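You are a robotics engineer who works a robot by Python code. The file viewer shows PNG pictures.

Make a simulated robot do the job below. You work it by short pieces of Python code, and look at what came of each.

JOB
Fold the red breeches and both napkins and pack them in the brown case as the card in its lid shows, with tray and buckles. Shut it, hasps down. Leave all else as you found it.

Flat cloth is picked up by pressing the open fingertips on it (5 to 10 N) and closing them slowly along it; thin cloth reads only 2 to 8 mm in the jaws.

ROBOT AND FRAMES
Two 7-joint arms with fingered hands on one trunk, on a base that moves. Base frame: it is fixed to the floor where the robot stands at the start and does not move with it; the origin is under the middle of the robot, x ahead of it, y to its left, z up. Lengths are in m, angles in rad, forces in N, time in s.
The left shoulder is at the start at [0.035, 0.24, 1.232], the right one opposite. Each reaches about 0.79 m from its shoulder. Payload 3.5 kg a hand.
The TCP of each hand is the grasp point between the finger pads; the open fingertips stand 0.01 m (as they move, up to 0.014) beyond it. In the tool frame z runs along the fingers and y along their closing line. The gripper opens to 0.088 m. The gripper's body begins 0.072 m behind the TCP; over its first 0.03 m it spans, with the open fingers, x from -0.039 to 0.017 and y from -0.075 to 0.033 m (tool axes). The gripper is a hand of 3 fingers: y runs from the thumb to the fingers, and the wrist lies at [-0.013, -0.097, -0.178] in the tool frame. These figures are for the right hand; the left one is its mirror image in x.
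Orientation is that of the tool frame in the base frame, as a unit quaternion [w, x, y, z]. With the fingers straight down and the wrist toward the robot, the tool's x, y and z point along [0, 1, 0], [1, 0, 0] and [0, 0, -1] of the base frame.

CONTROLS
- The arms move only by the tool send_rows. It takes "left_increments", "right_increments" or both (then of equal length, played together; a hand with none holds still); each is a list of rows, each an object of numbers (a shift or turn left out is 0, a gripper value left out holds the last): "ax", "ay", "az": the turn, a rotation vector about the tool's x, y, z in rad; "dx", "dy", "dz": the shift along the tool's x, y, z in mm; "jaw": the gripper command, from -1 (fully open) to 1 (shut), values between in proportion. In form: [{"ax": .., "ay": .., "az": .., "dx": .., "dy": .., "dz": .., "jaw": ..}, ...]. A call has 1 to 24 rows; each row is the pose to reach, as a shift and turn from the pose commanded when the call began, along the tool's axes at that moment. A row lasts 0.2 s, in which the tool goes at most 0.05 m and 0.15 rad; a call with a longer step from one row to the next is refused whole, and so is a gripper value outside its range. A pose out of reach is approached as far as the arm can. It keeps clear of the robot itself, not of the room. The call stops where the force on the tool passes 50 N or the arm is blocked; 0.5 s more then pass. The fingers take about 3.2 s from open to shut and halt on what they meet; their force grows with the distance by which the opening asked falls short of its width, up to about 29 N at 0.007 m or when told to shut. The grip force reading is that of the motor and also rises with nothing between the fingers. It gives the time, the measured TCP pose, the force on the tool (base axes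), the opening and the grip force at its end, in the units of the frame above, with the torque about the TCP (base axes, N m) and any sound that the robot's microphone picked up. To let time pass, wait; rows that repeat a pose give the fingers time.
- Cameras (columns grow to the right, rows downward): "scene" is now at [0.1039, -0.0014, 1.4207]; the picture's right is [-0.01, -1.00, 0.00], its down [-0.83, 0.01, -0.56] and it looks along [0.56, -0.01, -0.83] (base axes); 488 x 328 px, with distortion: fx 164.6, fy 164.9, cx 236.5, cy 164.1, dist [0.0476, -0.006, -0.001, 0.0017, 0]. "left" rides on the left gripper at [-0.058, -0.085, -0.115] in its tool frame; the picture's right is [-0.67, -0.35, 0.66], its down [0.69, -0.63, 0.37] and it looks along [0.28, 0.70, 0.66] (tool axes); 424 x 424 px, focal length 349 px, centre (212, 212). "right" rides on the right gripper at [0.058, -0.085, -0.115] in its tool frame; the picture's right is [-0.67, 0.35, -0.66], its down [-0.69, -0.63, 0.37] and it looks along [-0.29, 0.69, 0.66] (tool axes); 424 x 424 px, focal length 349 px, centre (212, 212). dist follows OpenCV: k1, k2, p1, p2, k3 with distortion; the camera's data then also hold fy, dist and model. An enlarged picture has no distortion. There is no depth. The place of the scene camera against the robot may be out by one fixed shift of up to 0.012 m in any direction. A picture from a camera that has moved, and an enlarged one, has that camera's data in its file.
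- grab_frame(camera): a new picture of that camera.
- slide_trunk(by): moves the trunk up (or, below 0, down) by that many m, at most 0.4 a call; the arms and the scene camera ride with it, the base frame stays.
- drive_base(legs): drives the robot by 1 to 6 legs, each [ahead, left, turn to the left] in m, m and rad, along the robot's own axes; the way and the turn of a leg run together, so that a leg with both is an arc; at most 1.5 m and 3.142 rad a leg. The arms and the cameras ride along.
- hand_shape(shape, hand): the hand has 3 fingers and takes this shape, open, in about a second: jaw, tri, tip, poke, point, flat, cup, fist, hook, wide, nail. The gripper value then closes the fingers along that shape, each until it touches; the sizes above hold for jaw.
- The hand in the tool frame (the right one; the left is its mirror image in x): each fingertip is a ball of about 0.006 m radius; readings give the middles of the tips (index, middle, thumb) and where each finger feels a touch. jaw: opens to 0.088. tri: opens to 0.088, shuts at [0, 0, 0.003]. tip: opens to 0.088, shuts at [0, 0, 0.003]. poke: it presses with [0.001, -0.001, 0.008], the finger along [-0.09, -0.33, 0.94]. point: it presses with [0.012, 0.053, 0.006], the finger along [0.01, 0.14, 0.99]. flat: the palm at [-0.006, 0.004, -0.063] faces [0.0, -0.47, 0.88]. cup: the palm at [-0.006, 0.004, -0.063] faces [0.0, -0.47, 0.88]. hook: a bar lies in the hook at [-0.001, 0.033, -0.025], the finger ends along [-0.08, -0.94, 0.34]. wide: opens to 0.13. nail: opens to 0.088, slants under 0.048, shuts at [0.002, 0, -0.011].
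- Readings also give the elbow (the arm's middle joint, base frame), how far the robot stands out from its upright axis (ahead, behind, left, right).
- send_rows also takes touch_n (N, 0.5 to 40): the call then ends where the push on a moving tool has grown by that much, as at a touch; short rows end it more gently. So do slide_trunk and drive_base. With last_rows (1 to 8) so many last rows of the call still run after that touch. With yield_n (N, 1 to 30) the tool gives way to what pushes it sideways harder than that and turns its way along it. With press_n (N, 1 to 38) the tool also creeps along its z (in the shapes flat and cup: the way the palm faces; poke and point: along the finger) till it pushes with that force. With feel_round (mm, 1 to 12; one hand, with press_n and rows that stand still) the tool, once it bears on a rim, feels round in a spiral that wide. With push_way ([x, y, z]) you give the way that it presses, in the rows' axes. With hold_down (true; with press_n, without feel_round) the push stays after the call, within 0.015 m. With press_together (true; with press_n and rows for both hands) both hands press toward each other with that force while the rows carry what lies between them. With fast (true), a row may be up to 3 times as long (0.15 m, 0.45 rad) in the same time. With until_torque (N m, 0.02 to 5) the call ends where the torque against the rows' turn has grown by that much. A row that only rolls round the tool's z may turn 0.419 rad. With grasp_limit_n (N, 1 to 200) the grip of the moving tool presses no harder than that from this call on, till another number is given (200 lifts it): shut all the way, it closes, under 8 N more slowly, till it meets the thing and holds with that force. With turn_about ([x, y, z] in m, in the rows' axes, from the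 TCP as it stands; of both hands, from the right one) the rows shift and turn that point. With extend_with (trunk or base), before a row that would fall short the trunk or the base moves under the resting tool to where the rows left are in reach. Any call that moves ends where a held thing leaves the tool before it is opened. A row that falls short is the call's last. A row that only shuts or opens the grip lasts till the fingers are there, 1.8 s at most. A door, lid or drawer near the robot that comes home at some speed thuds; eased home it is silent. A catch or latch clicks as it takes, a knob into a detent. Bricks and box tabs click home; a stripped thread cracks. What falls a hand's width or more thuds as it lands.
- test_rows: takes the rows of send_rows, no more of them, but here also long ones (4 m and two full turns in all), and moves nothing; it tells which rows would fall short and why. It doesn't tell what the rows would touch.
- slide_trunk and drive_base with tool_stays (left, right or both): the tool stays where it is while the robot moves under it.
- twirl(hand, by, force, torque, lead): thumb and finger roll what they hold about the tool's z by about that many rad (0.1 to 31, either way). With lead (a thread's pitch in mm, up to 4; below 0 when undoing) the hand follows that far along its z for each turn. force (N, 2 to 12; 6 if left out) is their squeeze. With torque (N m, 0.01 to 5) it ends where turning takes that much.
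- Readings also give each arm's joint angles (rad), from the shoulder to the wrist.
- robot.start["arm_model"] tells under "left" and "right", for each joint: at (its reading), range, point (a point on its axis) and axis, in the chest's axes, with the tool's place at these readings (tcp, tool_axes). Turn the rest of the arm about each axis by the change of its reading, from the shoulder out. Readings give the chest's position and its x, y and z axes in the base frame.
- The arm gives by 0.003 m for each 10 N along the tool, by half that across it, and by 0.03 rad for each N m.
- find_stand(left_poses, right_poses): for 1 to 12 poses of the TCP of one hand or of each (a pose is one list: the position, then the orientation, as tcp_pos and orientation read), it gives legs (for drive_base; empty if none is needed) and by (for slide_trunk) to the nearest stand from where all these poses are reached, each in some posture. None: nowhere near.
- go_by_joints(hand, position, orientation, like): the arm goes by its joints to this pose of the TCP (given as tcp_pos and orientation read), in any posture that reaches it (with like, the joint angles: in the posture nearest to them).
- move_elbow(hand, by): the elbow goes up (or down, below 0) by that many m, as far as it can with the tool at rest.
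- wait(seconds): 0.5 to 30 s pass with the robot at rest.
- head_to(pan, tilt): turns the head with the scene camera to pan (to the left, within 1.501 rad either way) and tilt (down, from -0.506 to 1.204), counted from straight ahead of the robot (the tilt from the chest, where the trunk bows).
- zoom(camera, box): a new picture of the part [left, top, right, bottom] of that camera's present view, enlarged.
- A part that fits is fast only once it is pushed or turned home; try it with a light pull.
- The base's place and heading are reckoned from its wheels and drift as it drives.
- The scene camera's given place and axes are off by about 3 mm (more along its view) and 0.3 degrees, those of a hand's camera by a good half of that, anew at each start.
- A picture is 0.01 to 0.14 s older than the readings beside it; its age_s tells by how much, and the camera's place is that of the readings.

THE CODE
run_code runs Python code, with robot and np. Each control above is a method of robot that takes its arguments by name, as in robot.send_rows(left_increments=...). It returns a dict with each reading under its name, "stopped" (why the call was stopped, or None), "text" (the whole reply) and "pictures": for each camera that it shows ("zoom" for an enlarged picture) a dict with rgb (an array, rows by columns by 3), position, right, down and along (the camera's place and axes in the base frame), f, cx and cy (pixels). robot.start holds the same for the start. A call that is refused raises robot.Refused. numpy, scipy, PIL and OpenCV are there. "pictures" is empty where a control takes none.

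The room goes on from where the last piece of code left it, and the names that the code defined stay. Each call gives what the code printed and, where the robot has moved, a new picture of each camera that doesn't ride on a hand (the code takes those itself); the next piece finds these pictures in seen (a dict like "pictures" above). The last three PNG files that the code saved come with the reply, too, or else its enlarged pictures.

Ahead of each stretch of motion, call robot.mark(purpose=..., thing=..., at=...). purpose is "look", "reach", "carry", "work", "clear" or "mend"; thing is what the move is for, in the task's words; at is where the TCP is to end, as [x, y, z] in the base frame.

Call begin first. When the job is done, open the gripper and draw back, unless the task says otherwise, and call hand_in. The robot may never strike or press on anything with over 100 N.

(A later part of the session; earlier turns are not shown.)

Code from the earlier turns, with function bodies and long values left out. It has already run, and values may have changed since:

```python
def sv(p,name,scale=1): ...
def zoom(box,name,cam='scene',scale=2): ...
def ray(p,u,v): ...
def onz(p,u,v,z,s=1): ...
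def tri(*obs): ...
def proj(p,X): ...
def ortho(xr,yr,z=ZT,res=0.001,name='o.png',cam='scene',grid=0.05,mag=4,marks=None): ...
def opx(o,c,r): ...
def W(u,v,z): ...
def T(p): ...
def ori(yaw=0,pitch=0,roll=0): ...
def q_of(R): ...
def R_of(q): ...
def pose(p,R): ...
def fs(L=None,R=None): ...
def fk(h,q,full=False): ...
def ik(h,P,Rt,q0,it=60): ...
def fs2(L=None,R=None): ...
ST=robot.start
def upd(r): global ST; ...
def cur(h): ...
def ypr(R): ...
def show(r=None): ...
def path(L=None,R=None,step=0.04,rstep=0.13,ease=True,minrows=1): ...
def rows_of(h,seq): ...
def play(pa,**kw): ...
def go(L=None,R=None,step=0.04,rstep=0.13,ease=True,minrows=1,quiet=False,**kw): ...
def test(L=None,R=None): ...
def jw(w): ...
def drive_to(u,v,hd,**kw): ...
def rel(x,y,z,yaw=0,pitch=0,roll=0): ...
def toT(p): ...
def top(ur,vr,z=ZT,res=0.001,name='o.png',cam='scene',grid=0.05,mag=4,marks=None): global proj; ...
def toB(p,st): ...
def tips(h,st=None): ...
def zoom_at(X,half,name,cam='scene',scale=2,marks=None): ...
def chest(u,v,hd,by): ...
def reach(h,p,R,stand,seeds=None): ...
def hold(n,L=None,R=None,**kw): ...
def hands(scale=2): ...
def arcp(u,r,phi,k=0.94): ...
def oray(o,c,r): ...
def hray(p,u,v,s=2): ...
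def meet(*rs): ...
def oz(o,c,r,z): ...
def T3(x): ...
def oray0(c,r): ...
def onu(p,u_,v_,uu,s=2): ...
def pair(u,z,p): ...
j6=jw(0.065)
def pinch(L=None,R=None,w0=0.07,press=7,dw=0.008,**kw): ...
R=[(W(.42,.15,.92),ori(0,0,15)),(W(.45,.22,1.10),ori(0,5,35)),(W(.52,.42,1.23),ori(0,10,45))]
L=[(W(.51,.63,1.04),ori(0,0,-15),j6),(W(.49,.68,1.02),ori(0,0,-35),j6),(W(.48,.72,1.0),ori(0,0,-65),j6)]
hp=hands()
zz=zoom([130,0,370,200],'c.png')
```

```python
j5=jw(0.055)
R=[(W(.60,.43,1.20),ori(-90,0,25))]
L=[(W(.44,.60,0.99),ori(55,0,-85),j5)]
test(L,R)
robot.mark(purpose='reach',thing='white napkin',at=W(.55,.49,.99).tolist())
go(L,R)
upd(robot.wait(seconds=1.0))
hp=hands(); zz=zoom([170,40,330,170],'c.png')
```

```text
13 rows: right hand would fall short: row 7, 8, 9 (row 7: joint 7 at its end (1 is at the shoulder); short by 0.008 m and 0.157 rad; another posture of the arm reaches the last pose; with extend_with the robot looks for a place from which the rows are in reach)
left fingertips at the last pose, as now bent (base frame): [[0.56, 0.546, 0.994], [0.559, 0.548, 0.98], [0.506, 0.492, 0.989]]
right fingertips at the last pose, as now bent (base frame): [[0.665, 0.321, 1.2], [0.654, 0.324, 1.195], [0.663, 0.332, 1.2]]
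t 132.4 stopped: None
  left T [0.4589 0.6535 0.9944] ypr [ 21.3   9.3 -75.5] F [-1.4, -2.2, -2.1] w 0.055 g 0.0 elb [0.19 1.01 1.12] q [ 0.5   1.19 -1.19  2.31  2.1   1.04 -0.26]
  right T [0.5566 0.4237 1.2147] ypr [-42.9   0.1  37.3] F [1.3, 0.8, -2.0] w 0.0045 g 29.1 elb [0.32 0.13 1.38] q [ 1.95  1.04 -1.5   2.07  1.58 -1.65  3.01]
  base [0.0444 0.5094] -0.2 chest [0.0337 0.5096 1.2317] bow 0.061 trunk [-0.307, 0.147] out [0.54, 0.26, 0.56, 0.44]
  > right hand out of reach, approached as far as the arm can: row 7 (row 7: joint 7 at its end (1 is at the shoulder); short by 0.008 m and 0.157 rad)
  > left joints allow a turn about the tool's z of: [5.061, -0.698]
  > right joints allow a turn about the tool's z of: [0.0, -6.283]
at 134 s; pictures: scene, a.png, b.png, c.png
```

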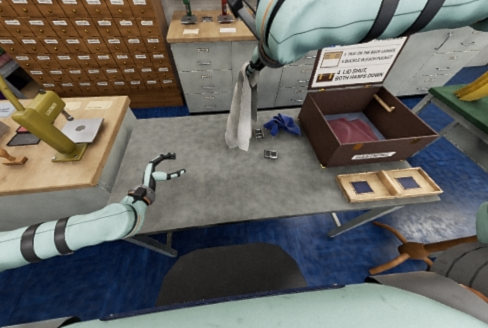

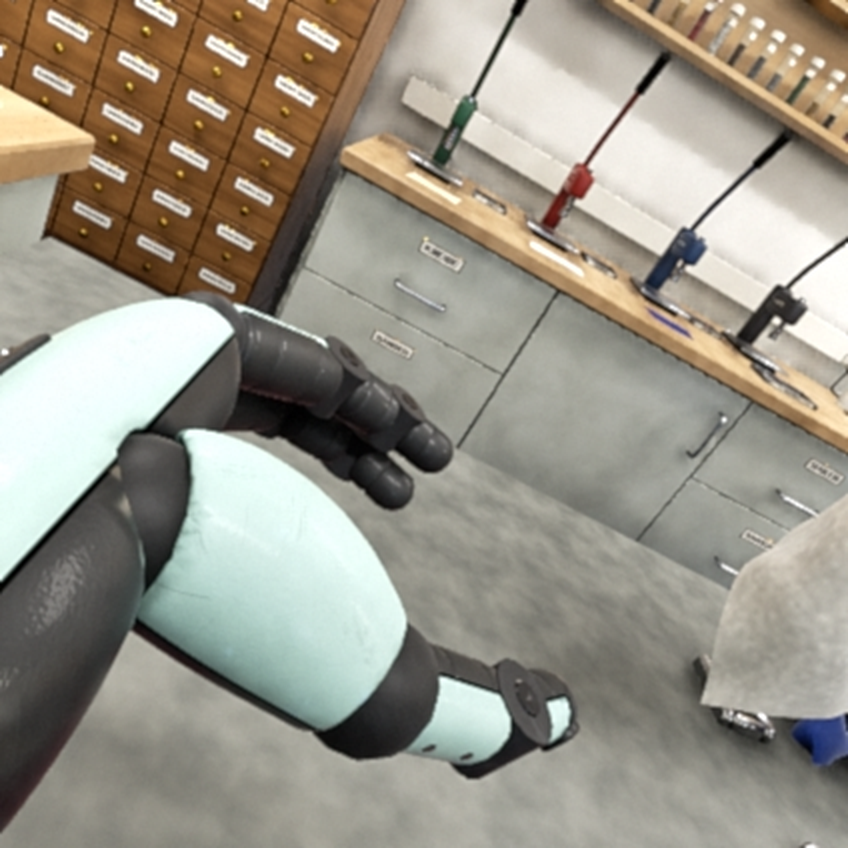

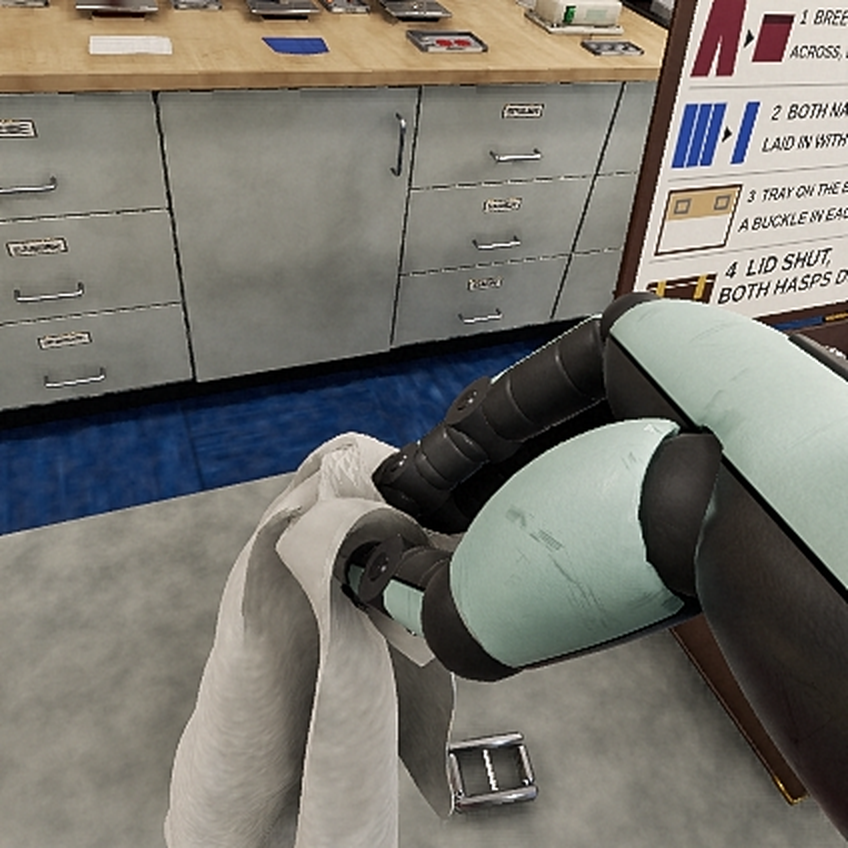

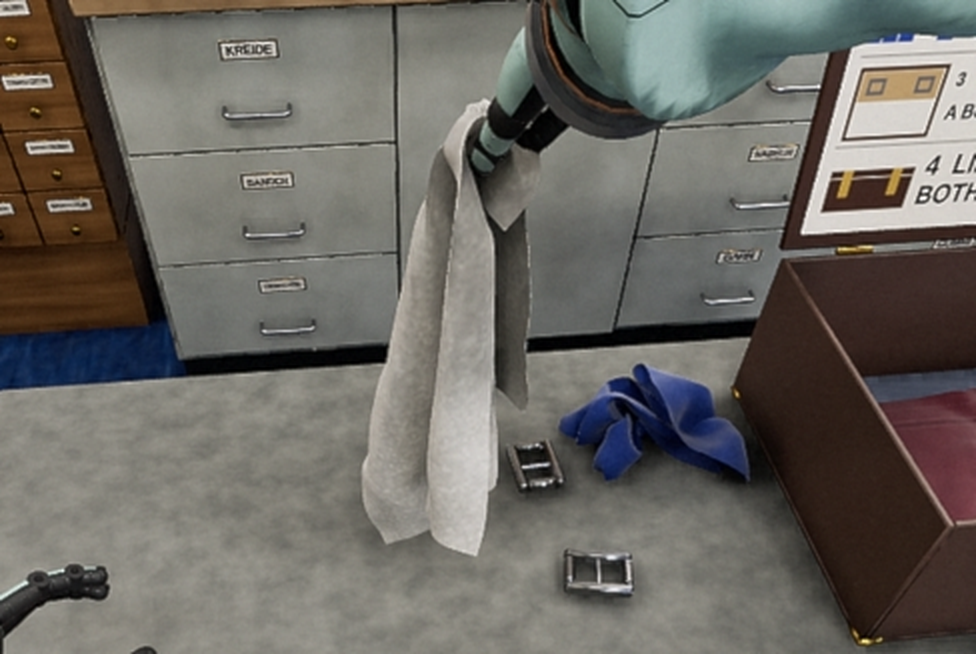

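```python
def ok(L=None,R=None,verbose=True):
    pa=path(L,R);N=len(next(iter(pa.values())));idx=np.unique(np.linspace(0,N-1,min(N,24)).round().astype(int))
    r=robot.test_rows(**{h+'_increments':rows_of(h,[s[i] for i in idx]) for h,s in pa.items()});t=r['text'].split('\n')
    good='every row is in reach' in r['text']
    if verbose and not good: print('  NOT OK:',' | '.join(x for x in t if 'fingertips' not in x)[:330])
    return good
for p,yw,pt,rl in[((.60,.43,1.20),-90,0,25),((.60,.43,1.20),-90,0,45),((.62,.36,1.20),-90,0,45),((.62,.36,1.20),-90,0,60),((.62,.33,1.19),-90,0,20),((.62,.36,1.20),-75,0,60),((.65,.30,1.18),-90,0,45)]:
    print(p,yw,pt,rl,ok(None,[(W(*p),ori(yw,pt,rl))]))
st=(0.0444,0.5094,0,0)
print(reach('right',W(.6,.43,1.2),ori(-90,0,25),st,[np.array(ST['right_joint angles'])]))
```

```text
NOT OK: right hand would fall short: row 2 (row 2: joint 7 at its end (1 is at the shoulder); short by 0.006 m and 0.122 rad; another posture of the arm reaches the last pose; with extend_with the robot looks for a place from which the rows are in reach)
(0.6, 0.43, 1.2) -90 0 25 False
  NOT OK: right hand would fall short: row 2, 3, 4, 5, 6, 7, 8 (row 2: joint 7 at its end (1 is at the shoulder); short by 0.007 m and 0.14 rad; another posture of the arm reaches the last pose; with extend_with the robot looks for a place from which the rows are in reach)
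(0.6, 0.43, 1.2) -90 0 45 False
  NOT OK: right hand would fall short: row 1, 2, 3, 4, 5, 6, 7, 8 (row 1: joint 7 at its end (1 is at the shoulder); short by 0.003 m and 0.035 rad; another posture of the arm reaches the last pose; with extend_with the robot looks for a place from which the rows are in reach)
(0.62, 0.36, 1.2) -90 0 45 False
  NOT OK: right hand would fall short: row 2, 3, 4, 5, 6, 7, 8, 9 (row 2: joint 7 at its end (1 is at the shoulder); short by 0.01 m and 0.122 rad; another posture of the arm reaches the last pose; with extend_with the robot looks for a place from which the rows are in reach)
(0.62, 0.36, 1.2) -90 0 60 False
  NOT OK: right hand would fall short: row 1, 2 (row 1: joint 7 at its end (1 is at the shoulder); short by 0.005 m and 0.035 rad; another posture of the arm reaches the last pose; with extend_with the robot looks for a place from which the rows are in reach)
(0.62, 0.33, 1.19) -90 0 20 False
  NOT OK: right hand would fall short: row 1, 2, 3, 4, 5, 6 (row 1: joint 7 at its end (1 is at the shoulder); short by 0.007 m and 0.07 rad; another posture of the arm reaches the last pose; with extend_with the robot looks for a place from which the rows are in reach)
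(0.62, 0.36, 1.2) -75 0 60 False
  NOT OK: right hand would fall short: row 1, 2, 3, 4, 5, 6, 7, 8 (row 1: joint 7 at its end (1 is at the shoulder); short by 0.006 m and 0.035 rad; another posture of the arm reaches the last pose; with extend_with the robot looks for a place from which the rows are in reach)
(0.65, 0.3, 1.18) -90 0 45 False
None
at 134 s; pictures: scene
```

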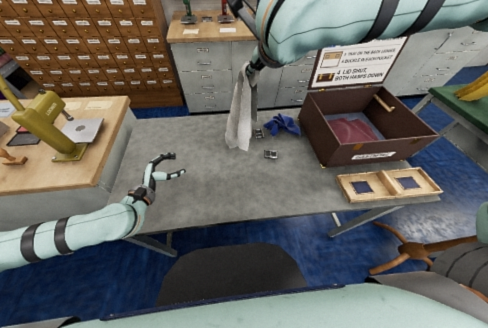

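```python
print(meet(hray(zz,477,556),hray(hp['left'],703,705)),meet(hray(zz,387,544),hray(hp['left'],703,705)))
for p,yw,pt,rl in[((.68,.48,1.19),-55,0,37),((.68,.48,1.19),-65,0,37),((.68,.46,1.19),-65,0,25),((.68,.46,1.19),-75,0,25),((.66,.50,1.19),-60,0,25)]:
    print(p,yw,pt,rl,ok(None,[(W(*p),ori(yw,pt,rl))]))
for yw in(70,85):
    print(yw,ok([(W(.50,.52,.99),ori(yw,0,-85)),(W(.62,.49,0.985),ori(yw,0,-85))]))
```

```text
(array([0.638 , 0.4069, 0.8445]), [0.0191, 0.0191]) (array([0.5813, 0.4794, 0.9066]), [0.0025, 0.0025])
(0.68, 0.48, 1.19) -55 0 37 True
  NOT OK: right hand would fall short: row 1 (row 1: joint 7 at its end (1 is at the shoulder); short by 0.011 m and 0.035 rad; another posture of the arm reaches the last pose; with extend_with the robot looks for a place from which the rows are in reach)
(0.68, 0.48, 1.19) -65 0 37 False
(0.68, 0.46, 1.19) -65 0 25 True
(0.68, 0.46, 1.19) -75 0 25 True
(0.66, 0.5, 1.19) -60 0 25 True
70 True
85 True
at 134 s; pictures: scene
```

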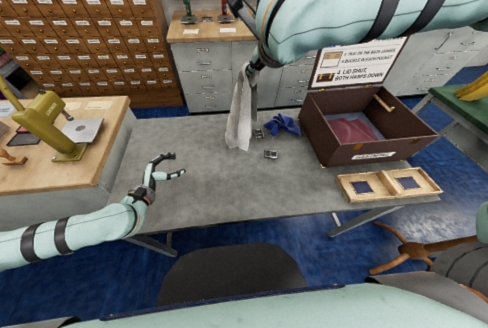

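```python
R=[(W(.68,.46,1.20),ori(-75,0,25))]
L=[(W(.52,.50,.985),ori(72,0,-85),j5)]
if ok(L,R):
    go(L,R)
    upd(robot.wait(seconds=1.0))
hp=hands(); zz=zoom([170,40,310,160],'c.png')
```

```text
t 136.8 stopped: None
  left T [0.5195 0.5006 0.9844] ypr [ 68.5   3.1 -85.3] F [0.1, -2.8, -3.1] w 0.055 g 0.1 elb [0.21 0.73 0.96] q [ 0.48  0.06 -1.04  1.64  1.42  1.91 -0.86]
  right T [0.68   0.4598 1.2002] ypr [-75.1  -0.3  25.1] F [1.1, 1.3, -1.4] w 0.0016 g 29.1 elb [0.34 0.36 1.41] q [ 2.27  0.26 -2.27  0.93  2.41 -1.56  2.8 ]
  base [0.0444 0.5094] -0.2 chest [0.0345 0.5091 1.2316] bow 0.062 trunk [-0.307, 0.147] out [0.66, 0.26, 0.3, 0.3]
  > left joints allow a turn about the tool's z of: [4.189, -2.094]
  > right joints allow a turn about the tool's z of: [0.349, -3.316]
at 139 s; pictures: scene, a.png, b.png, c.png
```

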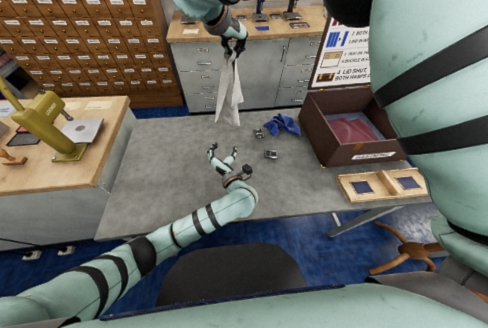

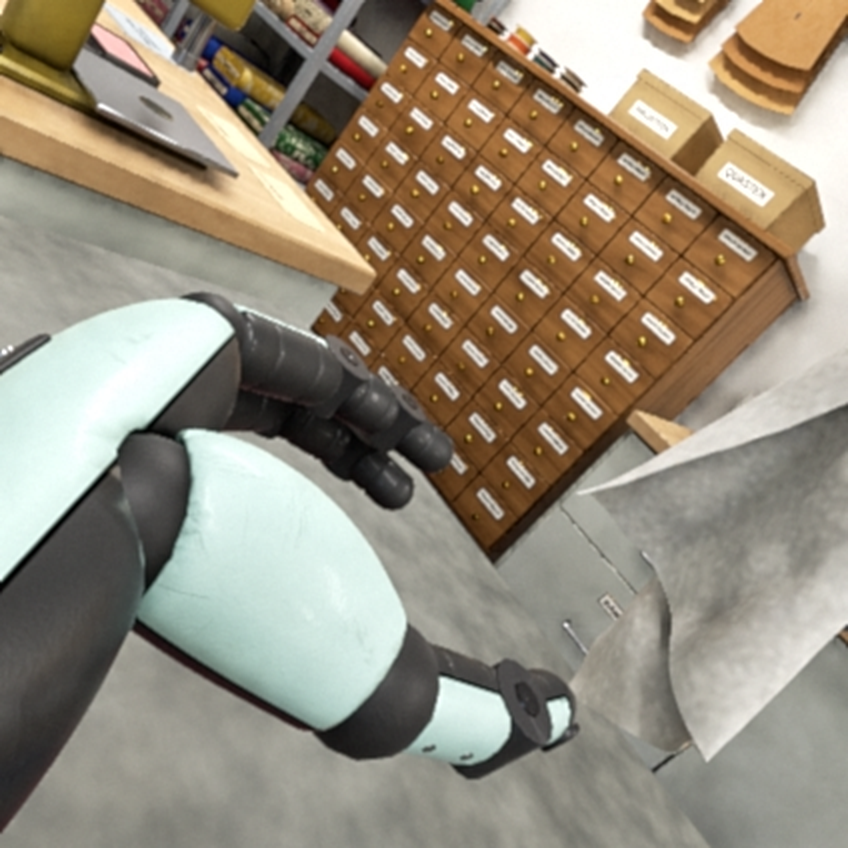

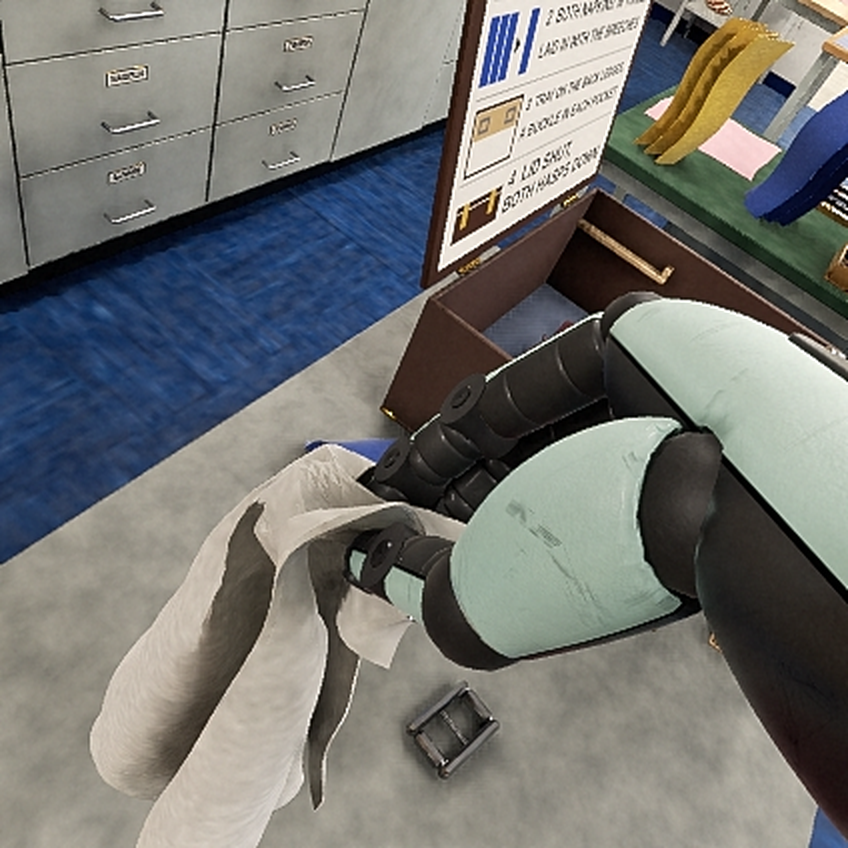

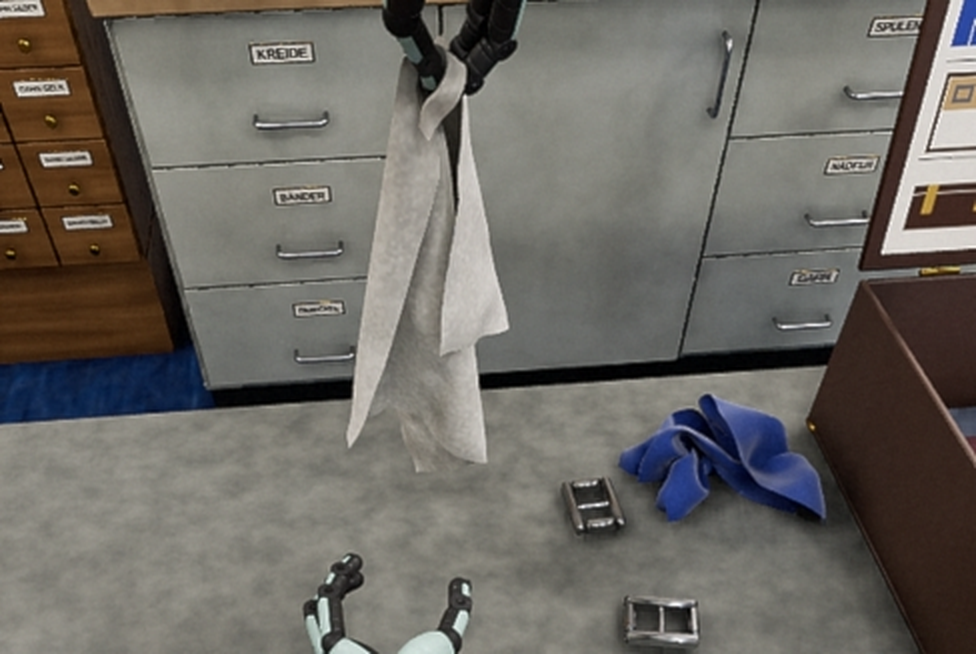

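```python
c1=meet(hray(zz,348,448),hray(hp['left'],580,492));print('corner',c1)
print('fold bottom',meet(hray(zz,487,462),hray(hp['left'],706,760)))
z4=zoom_at(W(*c1[0]),25,'a.png'); z5=zoom([250,170,424,344],'b.png',cam='left')
print(T(cur('left')[0]),[T(x) for x in tips('left')])
```

```text
corner (array([0.6636, 0.5317, 0.9751]), [0.0001, 0.0001])
fold bottom (array([0.6825, 0.4288, 0.9363]), [0.0007, 0.0007])
[0.5194 0.5006 0.9845] [array([0.5338, 0.5307, 0.989 ]), array([0.5326, 0.5314, 0.9754]), array([0.5111, 0.4676, 0.9839])]
at 139 s; pictures: a.png, b.png
```

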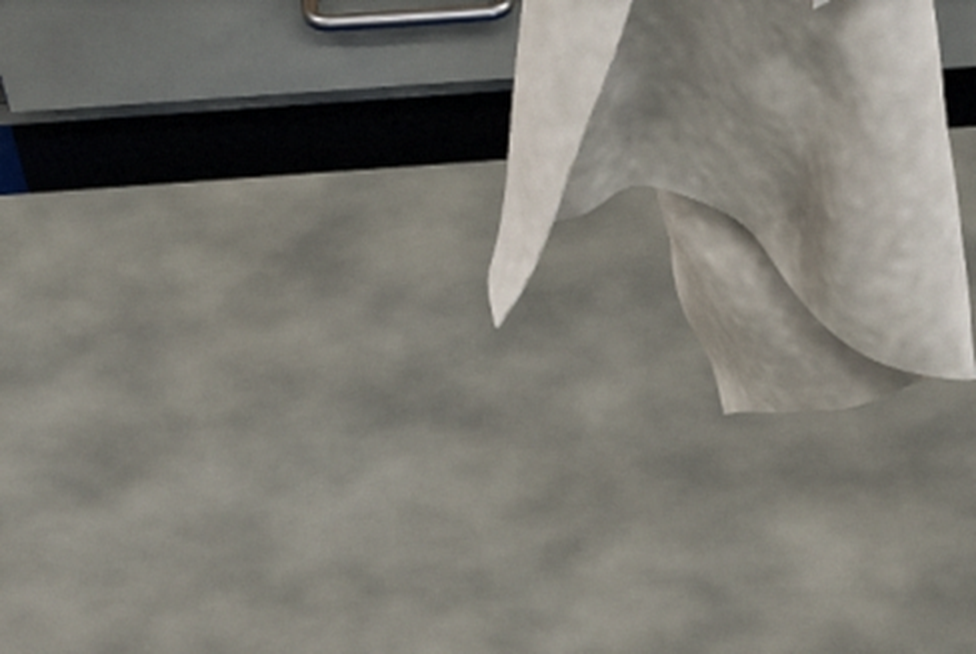

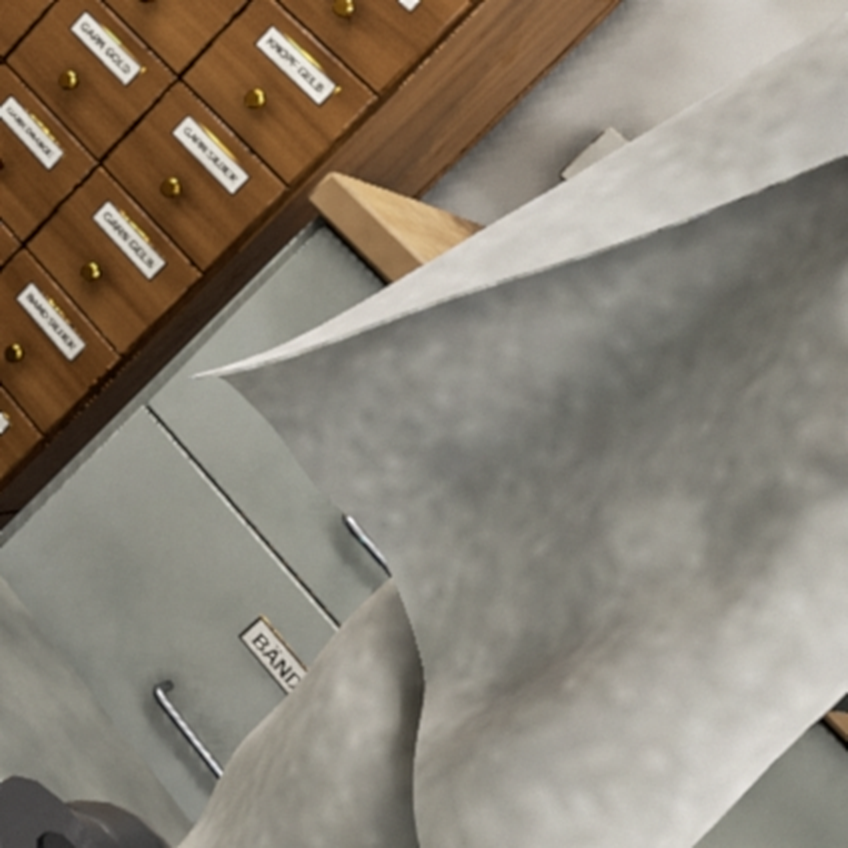

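```python
Rg=ori(78,0,-88);pg=W(.681,.529,.995);j45=jw(0.045)
L=[(pg-Rg.apply([0,0,0.06]),Rg,j45),(pg,Rg,j45)]
robot.mark(purpose='reach',thing='white napkin',at=pg.tolist())
if ok(L): go(L,step=0.03)
hp=hands(); zz=zoom_at(pg,30,'c.png')
```

```text
t 141.5 stopped: None
  left T [0.6806 0.5288 0.9946] ypr [ 80.4  -2.5 -87.7] F [0.1, -2.4, -2.2] w 0.0448 g 0.1 elb [0.31 0.69 1.03] q [ 0.88  0.02 -0.9   1.02  1.74  1.67 -0.47]
  right T [0.68   0.4598 1.2004] ypr [-75.1  -0.3  25.1] F [2.0, 2.0, -1.3] w 0.0016 g 28.8 elb [0.34 0.36 1.41] q [ 2.27  0.26 -2.27  0.93  2.41 -1.56  2.8 ]
  base [0.0444 0.5094] -0.2 chest [0.0352 0.509  1.2315] bow 0.063 trunk [-0.307, 0.147] out [0.66, 0.26, 0.31, 0.3]
  > left joints allow a turn about the tool's z of: [4.189, -1.92]
at 142 s; pictures: scene, a.png, b.png, c.png
```

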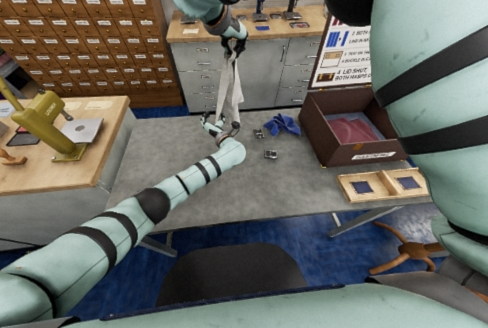

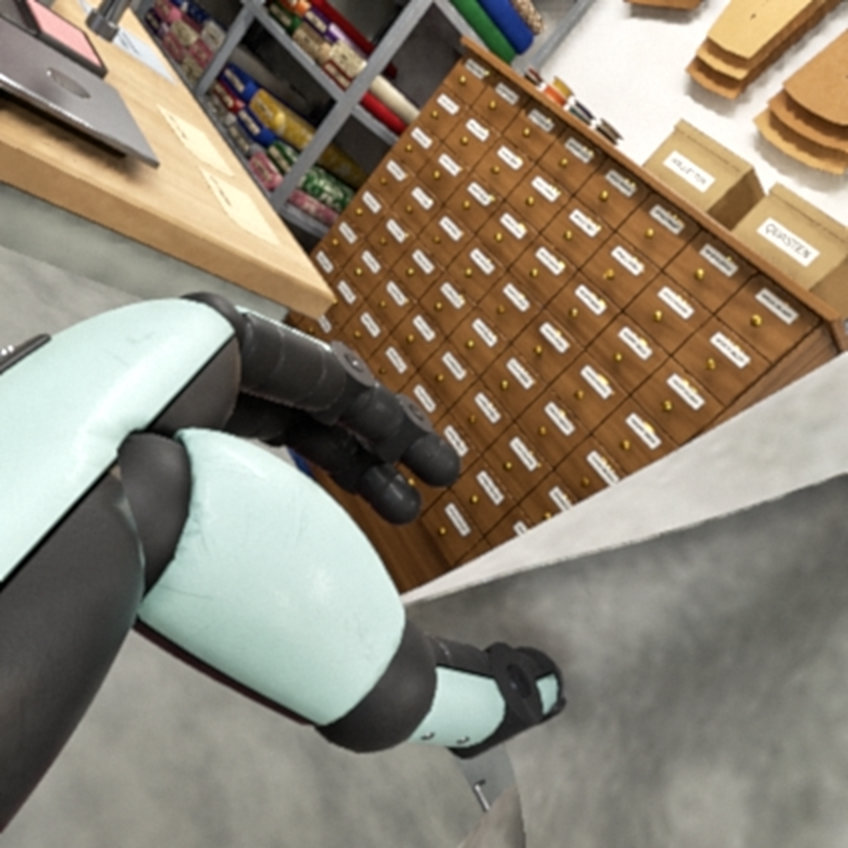

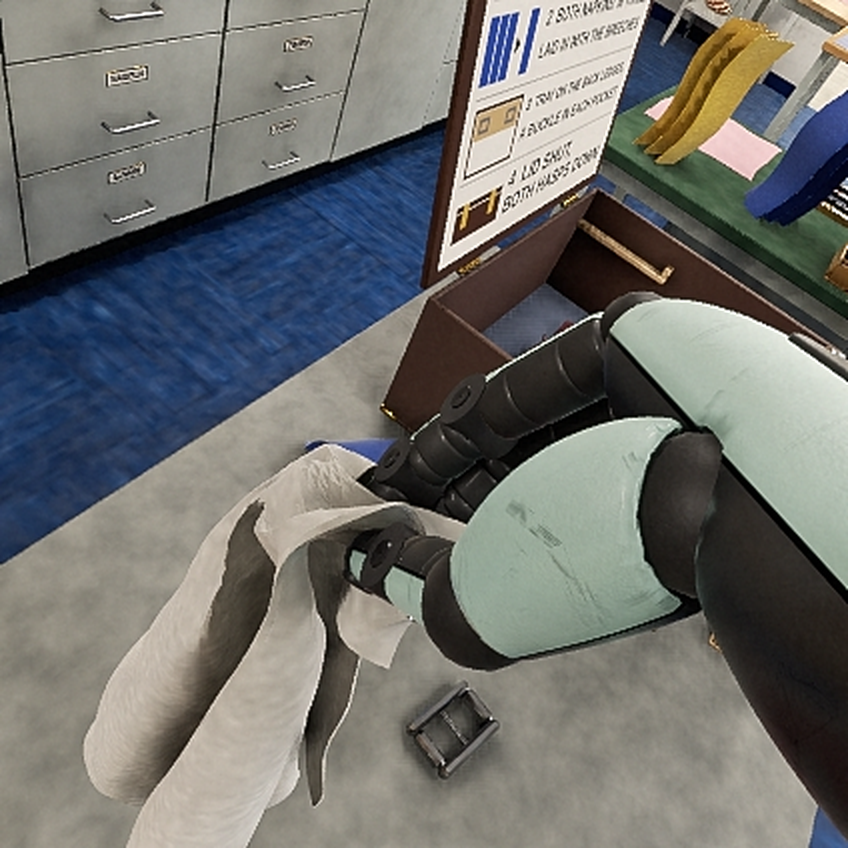

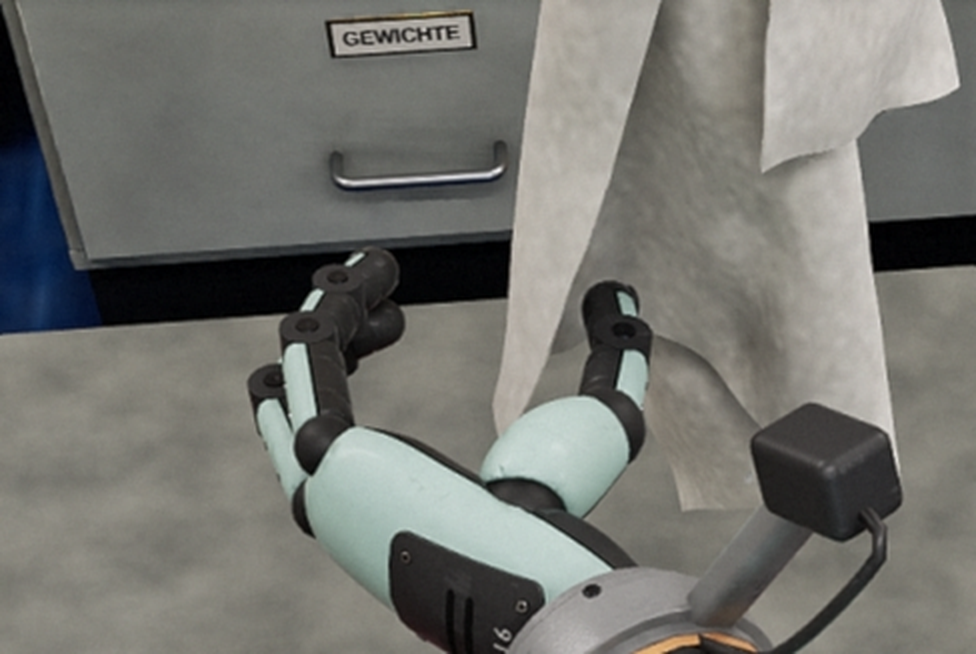

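```python
robot.mark(purpose='work',thing='white napkin',at=W(.58,.68,1.11).tolist())
hold(1,1.0,None)
print(ST['left_fingertips'])
def two(mid,ang,d):
    e=np.array([0,np.cos(np.radians(ang)),-np.sin(np.radians(ang))])*d/2
    return W(*(np.array(mid)+e)),W(*(np.array(mid)-e))
a1=two((.66,.515,1.10),50,.21);a2=two((.62,.545,1.11),25,.21);a3=two((.58,.57,1.11),0,.21)
L=[(a1[0],ori(50,0,-65)),(a2[0],ori(22,0,-38)),(a3[0],ori(0,5,-10))]
R=[(a1[1],ori(-50,0,20)),(a2[1],ori(-25,0,10)),(a3[1],ori(0,5,0))]
if ok(L,R):
    go(L,R); upd(robot.wait(seconds=0.5))
hp=hands(); zz=zoom([130,20,310,180],'c.png')
```

```text
t 143.7 stopped: None
  left T [0.6807 0.529  0.9946] ypr [ 80.4  -2.5 -87.7] F [0.1, -2.3, -2.1] w 0.0 g 20.3 elb [0.31 0.69 1.03] q [ 0.88  0.02 -0.9   1.02  1.74  1.67 -0.46]
  right T [0.6801 0.4598 1.2004] ypr [-75.1  -0.3  25.2] F [2.0, 2.1, -1.4] w 0.0016 g 28.9 elb [0.34 0.36 1.41] q [ 2.27  0.26 -2.27  0.93  2.41 -1.56  2.8 ]
  base [0.0444 0.5094] -0.2 chest [0.0351 0.5091 1.2315] bow 0.063 trunk [-0.307, 0.147] out [0.66, 0.26, 0.31, 0.3]
  > left_mean force: [0.08, -2.35, -2.2]
  > right_mean force: [2.03, 2.05, -1.34]
  > left joints allow a turn about the tool's z of: [4.189, -1.92]
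[[-0.0051, 0.0025, 0.0039], [0.0093, 0.0022, 0.005], [-0.0009, -0.0082, 0.0036]]
  NOT OK: left hand would fall short: row 14, 15, 16, 17 (row 14: joint 5, 7 at its end (1 is at the shoulder); short by 0.003 m and 0.035 rad; another posture of the arm reaches the last pose; with extend_with the robot looks for a place from which the rows are in reach)
at 145 s; pictures: scene, a.png, b.png, c.png
```

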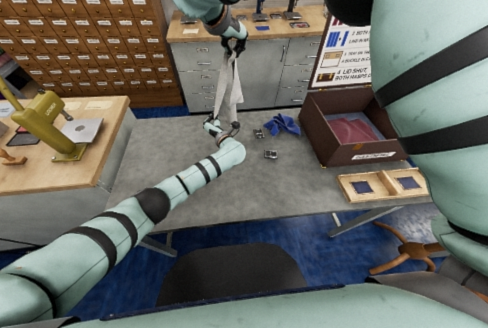

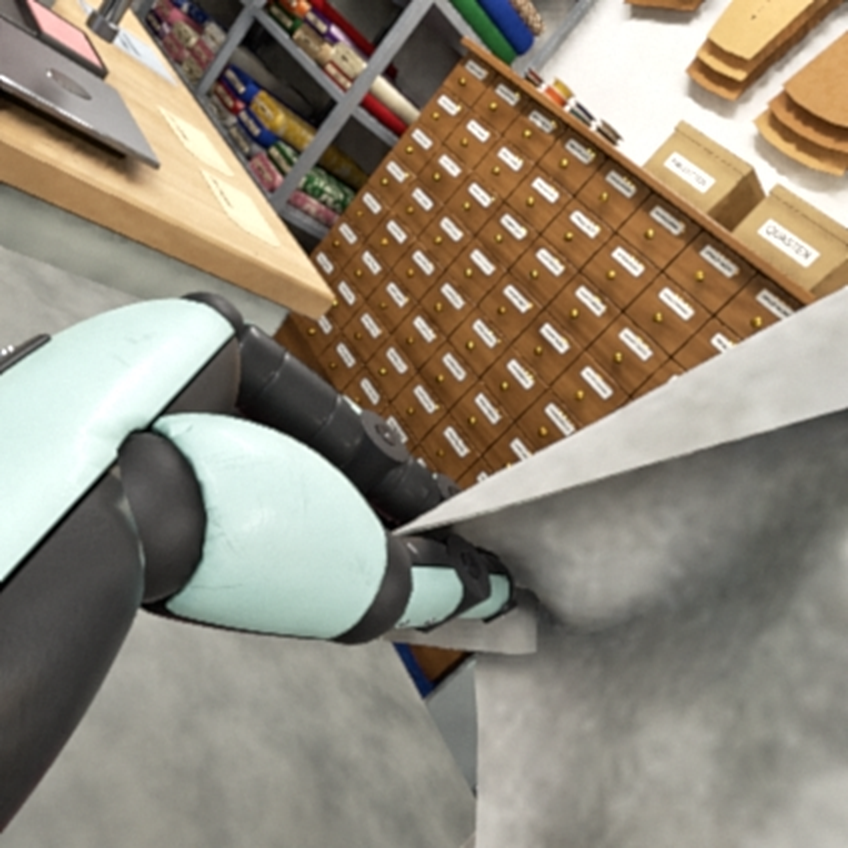

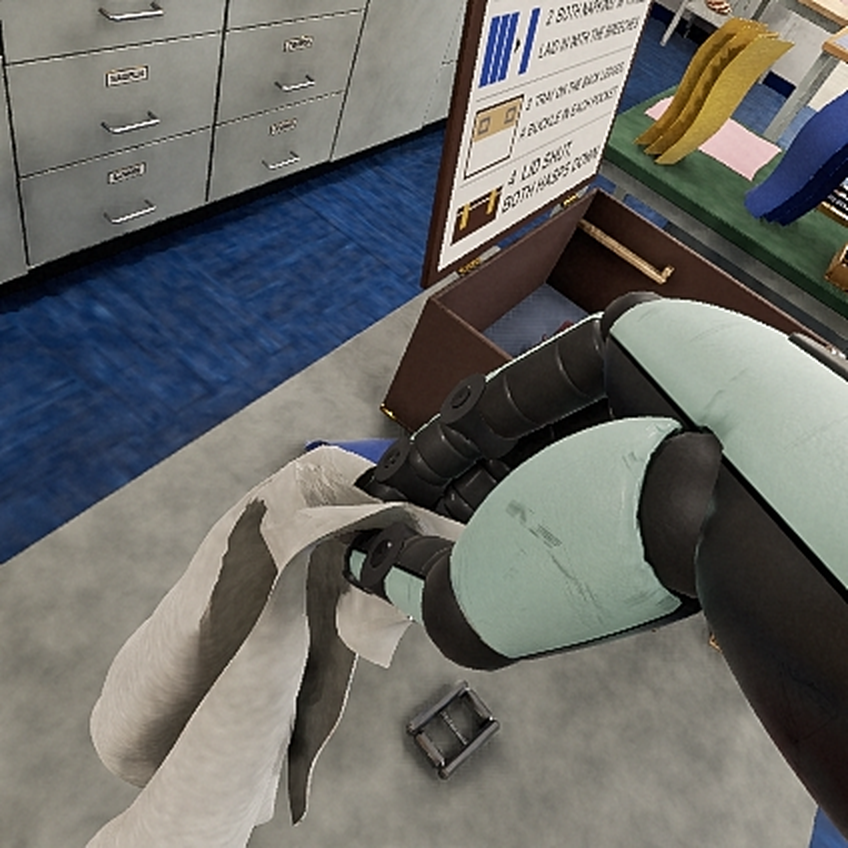

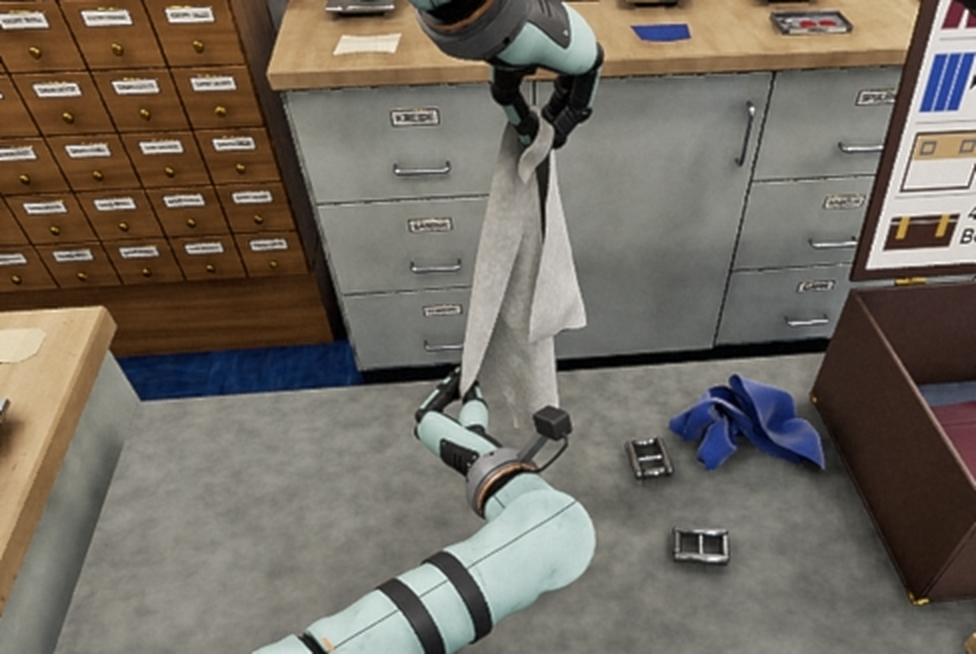

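```python
cands=[]
for (y1,r1),(y2,r2),(y3,r3) in [((35,-82),(-5,-68),(0,-15)),((30,-85),(-15,-70),(0,-15)),((30,-85),(-20,-80),(-5,-20)),((35,-75),(-10,-55),(0,-15))]:
    a1=two((.65,.51,1.09),55,.21);a2=two((.60,.54,1.10),25,.21);a3=two((.58,.57,1.11),0,.21)
    L=[(a1[0],ori(y1,0,r1)),(a2[0],ori(y2,0,r2)),(a3[0],ori(y3,5,r3))]
    R=[(a1[1],ori(-50,0,20)),(a2[1],ori(-25,0,10)),(a3[1],ori(0,5,0))]
    g=ok(L,R);print((y1,r1),(y2,r2),(y3,r3),g)
    if g: cands.append((L,R))
```

```text
(35, -82) (-5, -68) (0, -15) True
(30, -85) (-15, -70) (0, -15) True
(30, -85) (-20, -80) (-5, -20) True
(35, -75) (-10, -55) (0, -15) True
at 146 s; pictures: scene
```

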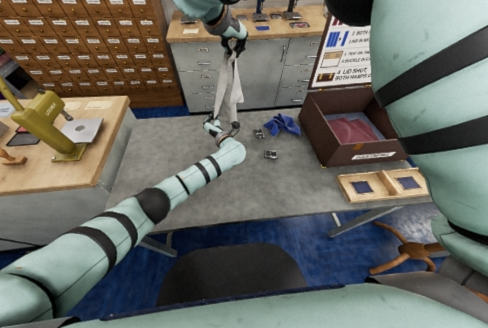

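```python
L,R=cands[0]
go(L,R); upd(robot.wait(seconds=0.5))
hp=hands(); zz=zoom([130,20,310,180],'c.png')
```

```text
t 151.7 stopped: None
  left T [0.5789 0.6744 1.1099] ypr [  0.2   5.4 -15.2] F [-0.9, -2.1, -0.8] w 0.0 g 29.4 elb [0.29 0.96 1.31] q [ 1.56  1.25 -1.4   1.98  1.36 -1.09  1.71]
  right T [0.5807 0.4651 1.1102] ypr [-0.2  4.9 -0.1] F [-0.2, 1.6, -1.0] w 0.0013 g 29.3 elb [0.34 0.24 1.43] q [ 2.24  0.67 -2.1   1.77  1.56 -0.97  1.98]
  base [0.0444 0.5094] -0.2 chest [0.0348 0.5101 1.2316] bow 0.062 trunk [-0.307, 0.147] out [0.57, 0.26, 0.52, 0.33]
  > left joints allow a turn about the tool's z of: [0.524, -1.745]
  > right joints allow a turn about the tool's z of: [1.396, -0.698]
at 153 s; pictures: scene, a.png, b.png, c.png
```

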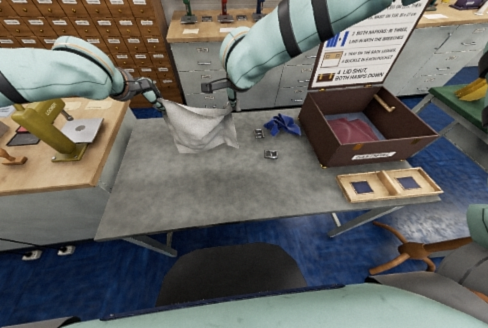

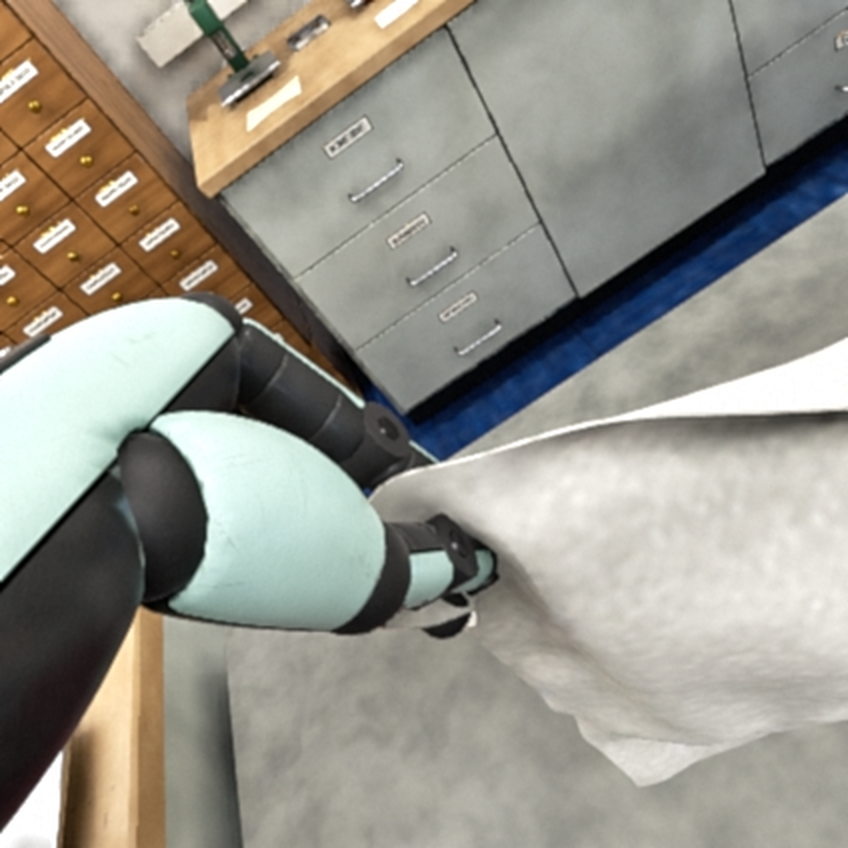

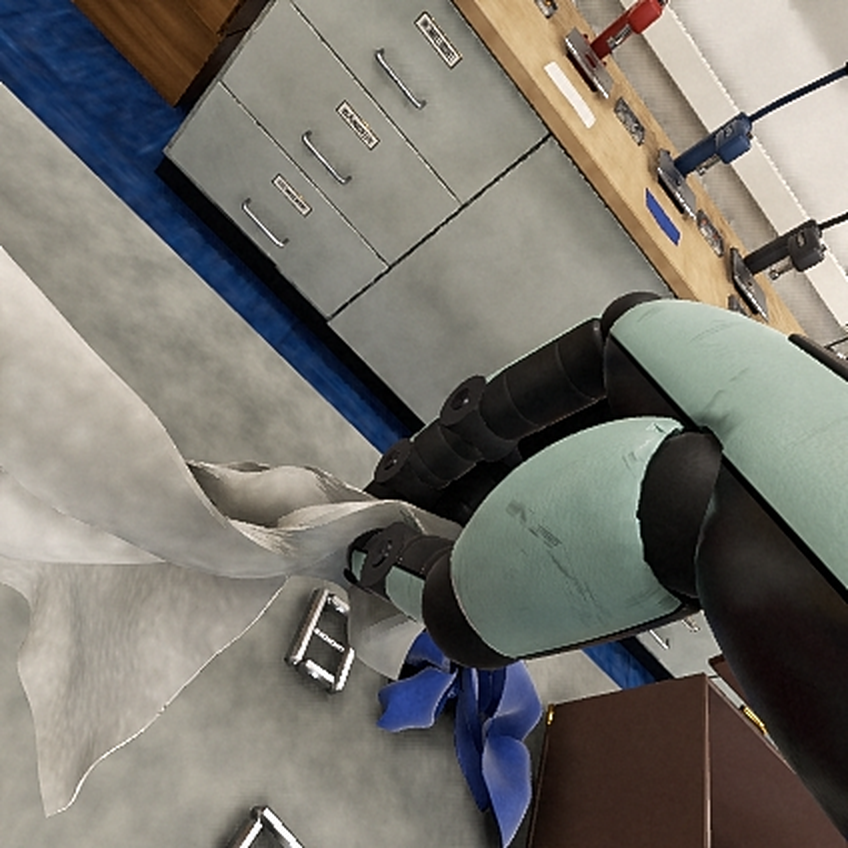

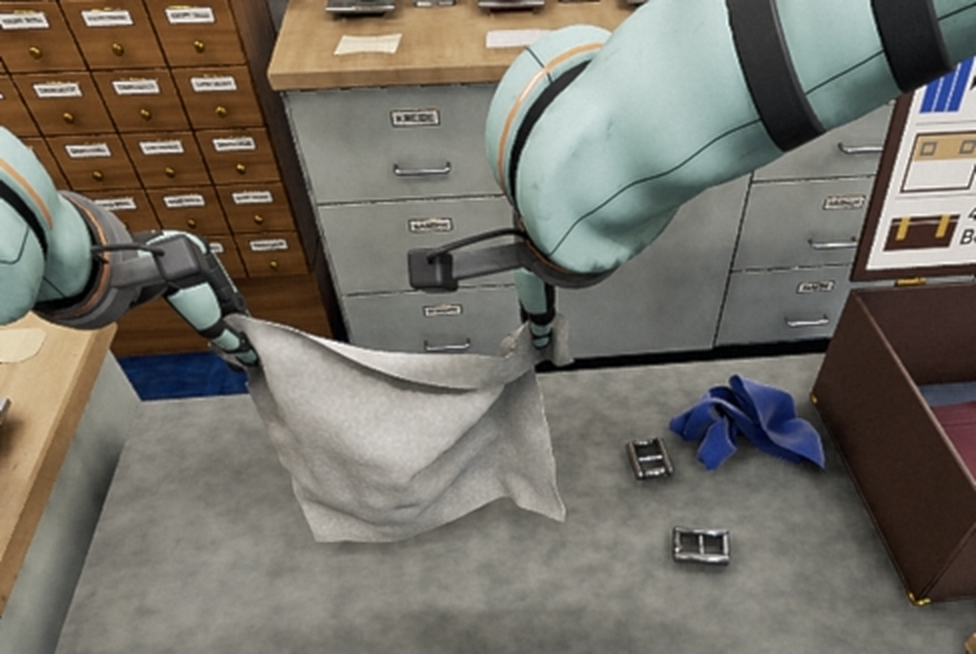

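```python
bl=meet(hray(zz,316,541),hray(hp['left'],640,785));br=meet(hray(zz,564,521),hray(hp['right'],50,816));print(bl,br,np.linalg.norm(bl[0]-br[0]))
print('right tip',meet(hray(zz,572,361),hray(hp['right'],395,680)))
print(T(cur('left')[0]),np.linalg.norm(bl[0]-T(cur('left')[0])),T(cur('right')[0]),np.linalg.norm(br[0]-T(cur('right')[0])))
za=zoom_at(W(.58,.56,1.02),48,'a.png')
```

```text
(array([0.598 , 0.6905, 0.8854]), [0.002, 0.002]) (array([0.5451, 0.4524, 0.9505]), [0.0017, 0.0017]) 0.2524441126269337
right tip (array([0.5651, 0.4463, 1.1022]), [0.0018, 0.0018])
[0.579  0.6741 1.1102] 0.2261968169537318 [0.5805 0.4652 1.1102] 0.16407647607137354
at 153 s; pictures: a.png
```

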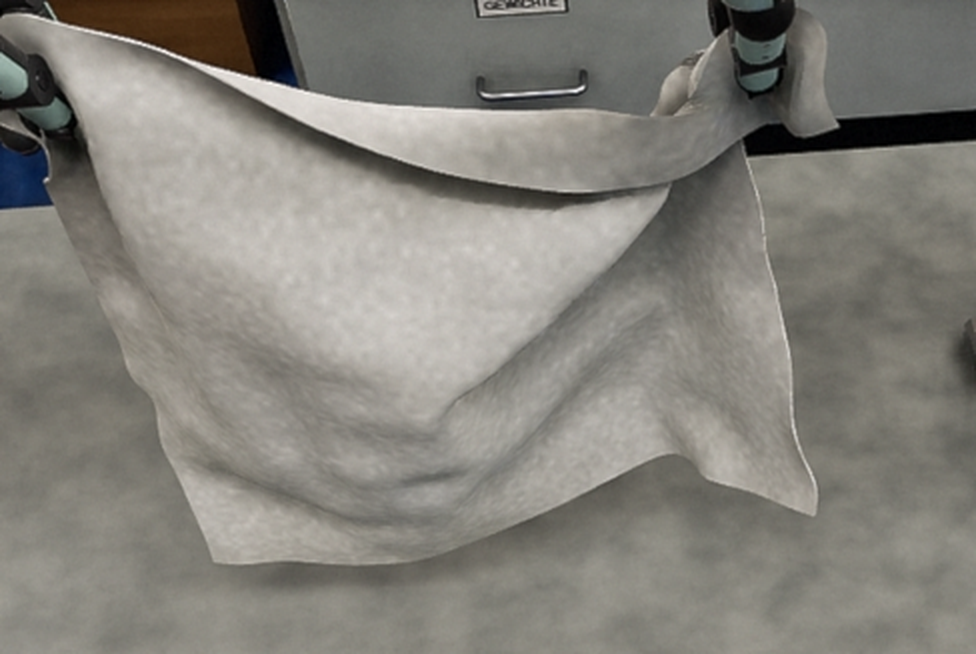

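```python
a1=two((.60,.55,1.11),-35,.205);a2=two((.62,.53,1.105),-62,.205)
L=[(a1[0],ori(0,8,0)),(a2[0],ori(0,10,12))]
R=[(a1[1],ori(-10,0,35)),(a2[1],ori(-25,0,68))]
print(T(a2[0]),T(a2[1]))
robot.mark(purpose='work',thing='white napkin',at=a2[1].tolist())
if ok(L,R):
    go(L,R,quiet=True)
    hold(1,None,j5)
    Rr=ori(-30,0,78)
    R=[(a2[1]-Rr.apply([0,0,0.075])+W(0,0,-0.02),Rr,j5)]
    if ok(None,R): go(None,R,step=0.03)
    upd(robot.wait(seconds=1.0))
hp=hands(); zz=zoom([150,30,310,170],'c.png')
```

```text
[0.62   0.5781 1.1955] [0.62   0.4819 1.0145]
t 157.6 stopped: None
  left T [0.6198 0.5785 1.195 ] ypr [-0.5  9.7 12.2] F [-0.9, -1.2, -0.5] w 0.0 g 28.9 elb [0.36 0.82 1.37] q [ 1.96  0.77 -1.53  1.61  1.63 -1.63  1.72]
  right T [0.619  0.4823 1.0145] ypr [-25.6  -1.1  68.1] F [4.4, 1.1, 0.3] w 0.0541 g 0.2 elb [0.32 0.12 1.12] q [ 0.98  0.76 -1.17  1.77  0.13 -0.83  2.93]
  base [0.0444 0.5094] -0.2 chest [0.0351 0.5085 1.2312] bow 0.063 trunk [-0.307, 0.147] out [0.62, 0.26, 0.37, 0.45]
  > left_mean force: [-0.85, -1.16, -0.59]
  > right_mean force: [4.48, 1.11, 0.33]
  > right joints allow a turn about the tool's z of: [1.396, -0.524]
t 158.9 stopped: None
  left T [0.6196 0.5782 1.1951] ypr [-0.5  9.7 12.2] F [-1.0, -0.8, -0.8] w 0.0 g 28.9 elb [0.36 0.81 1.37] q [ 1.95  0.77 -1.53  1.61  1.63 -1.62  1.72]
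  right T [0.5828 0.4178 1.0097] ypr [-29.1   0.8  77.5] F [5.4, 1.7, -0.5] w 0.0544 g 0.0 elb [0.23 0.09 1.04] q [ 0.56  0.78 -0.84  1.92 -0.15 -0.74  2.89]
  base [0.0444 0.5094] -0.2 chest [0.0344 0.5081 1.2314] bow 0.062 trunk [-0.307, 0.147] out [0.6, 0.26, 0.37, 0.5]
  > right joints allow a turn about the tool's z of: [1.222, -0.349]
at 161 s; pictures: scene, a.png, b.png, c.png
```

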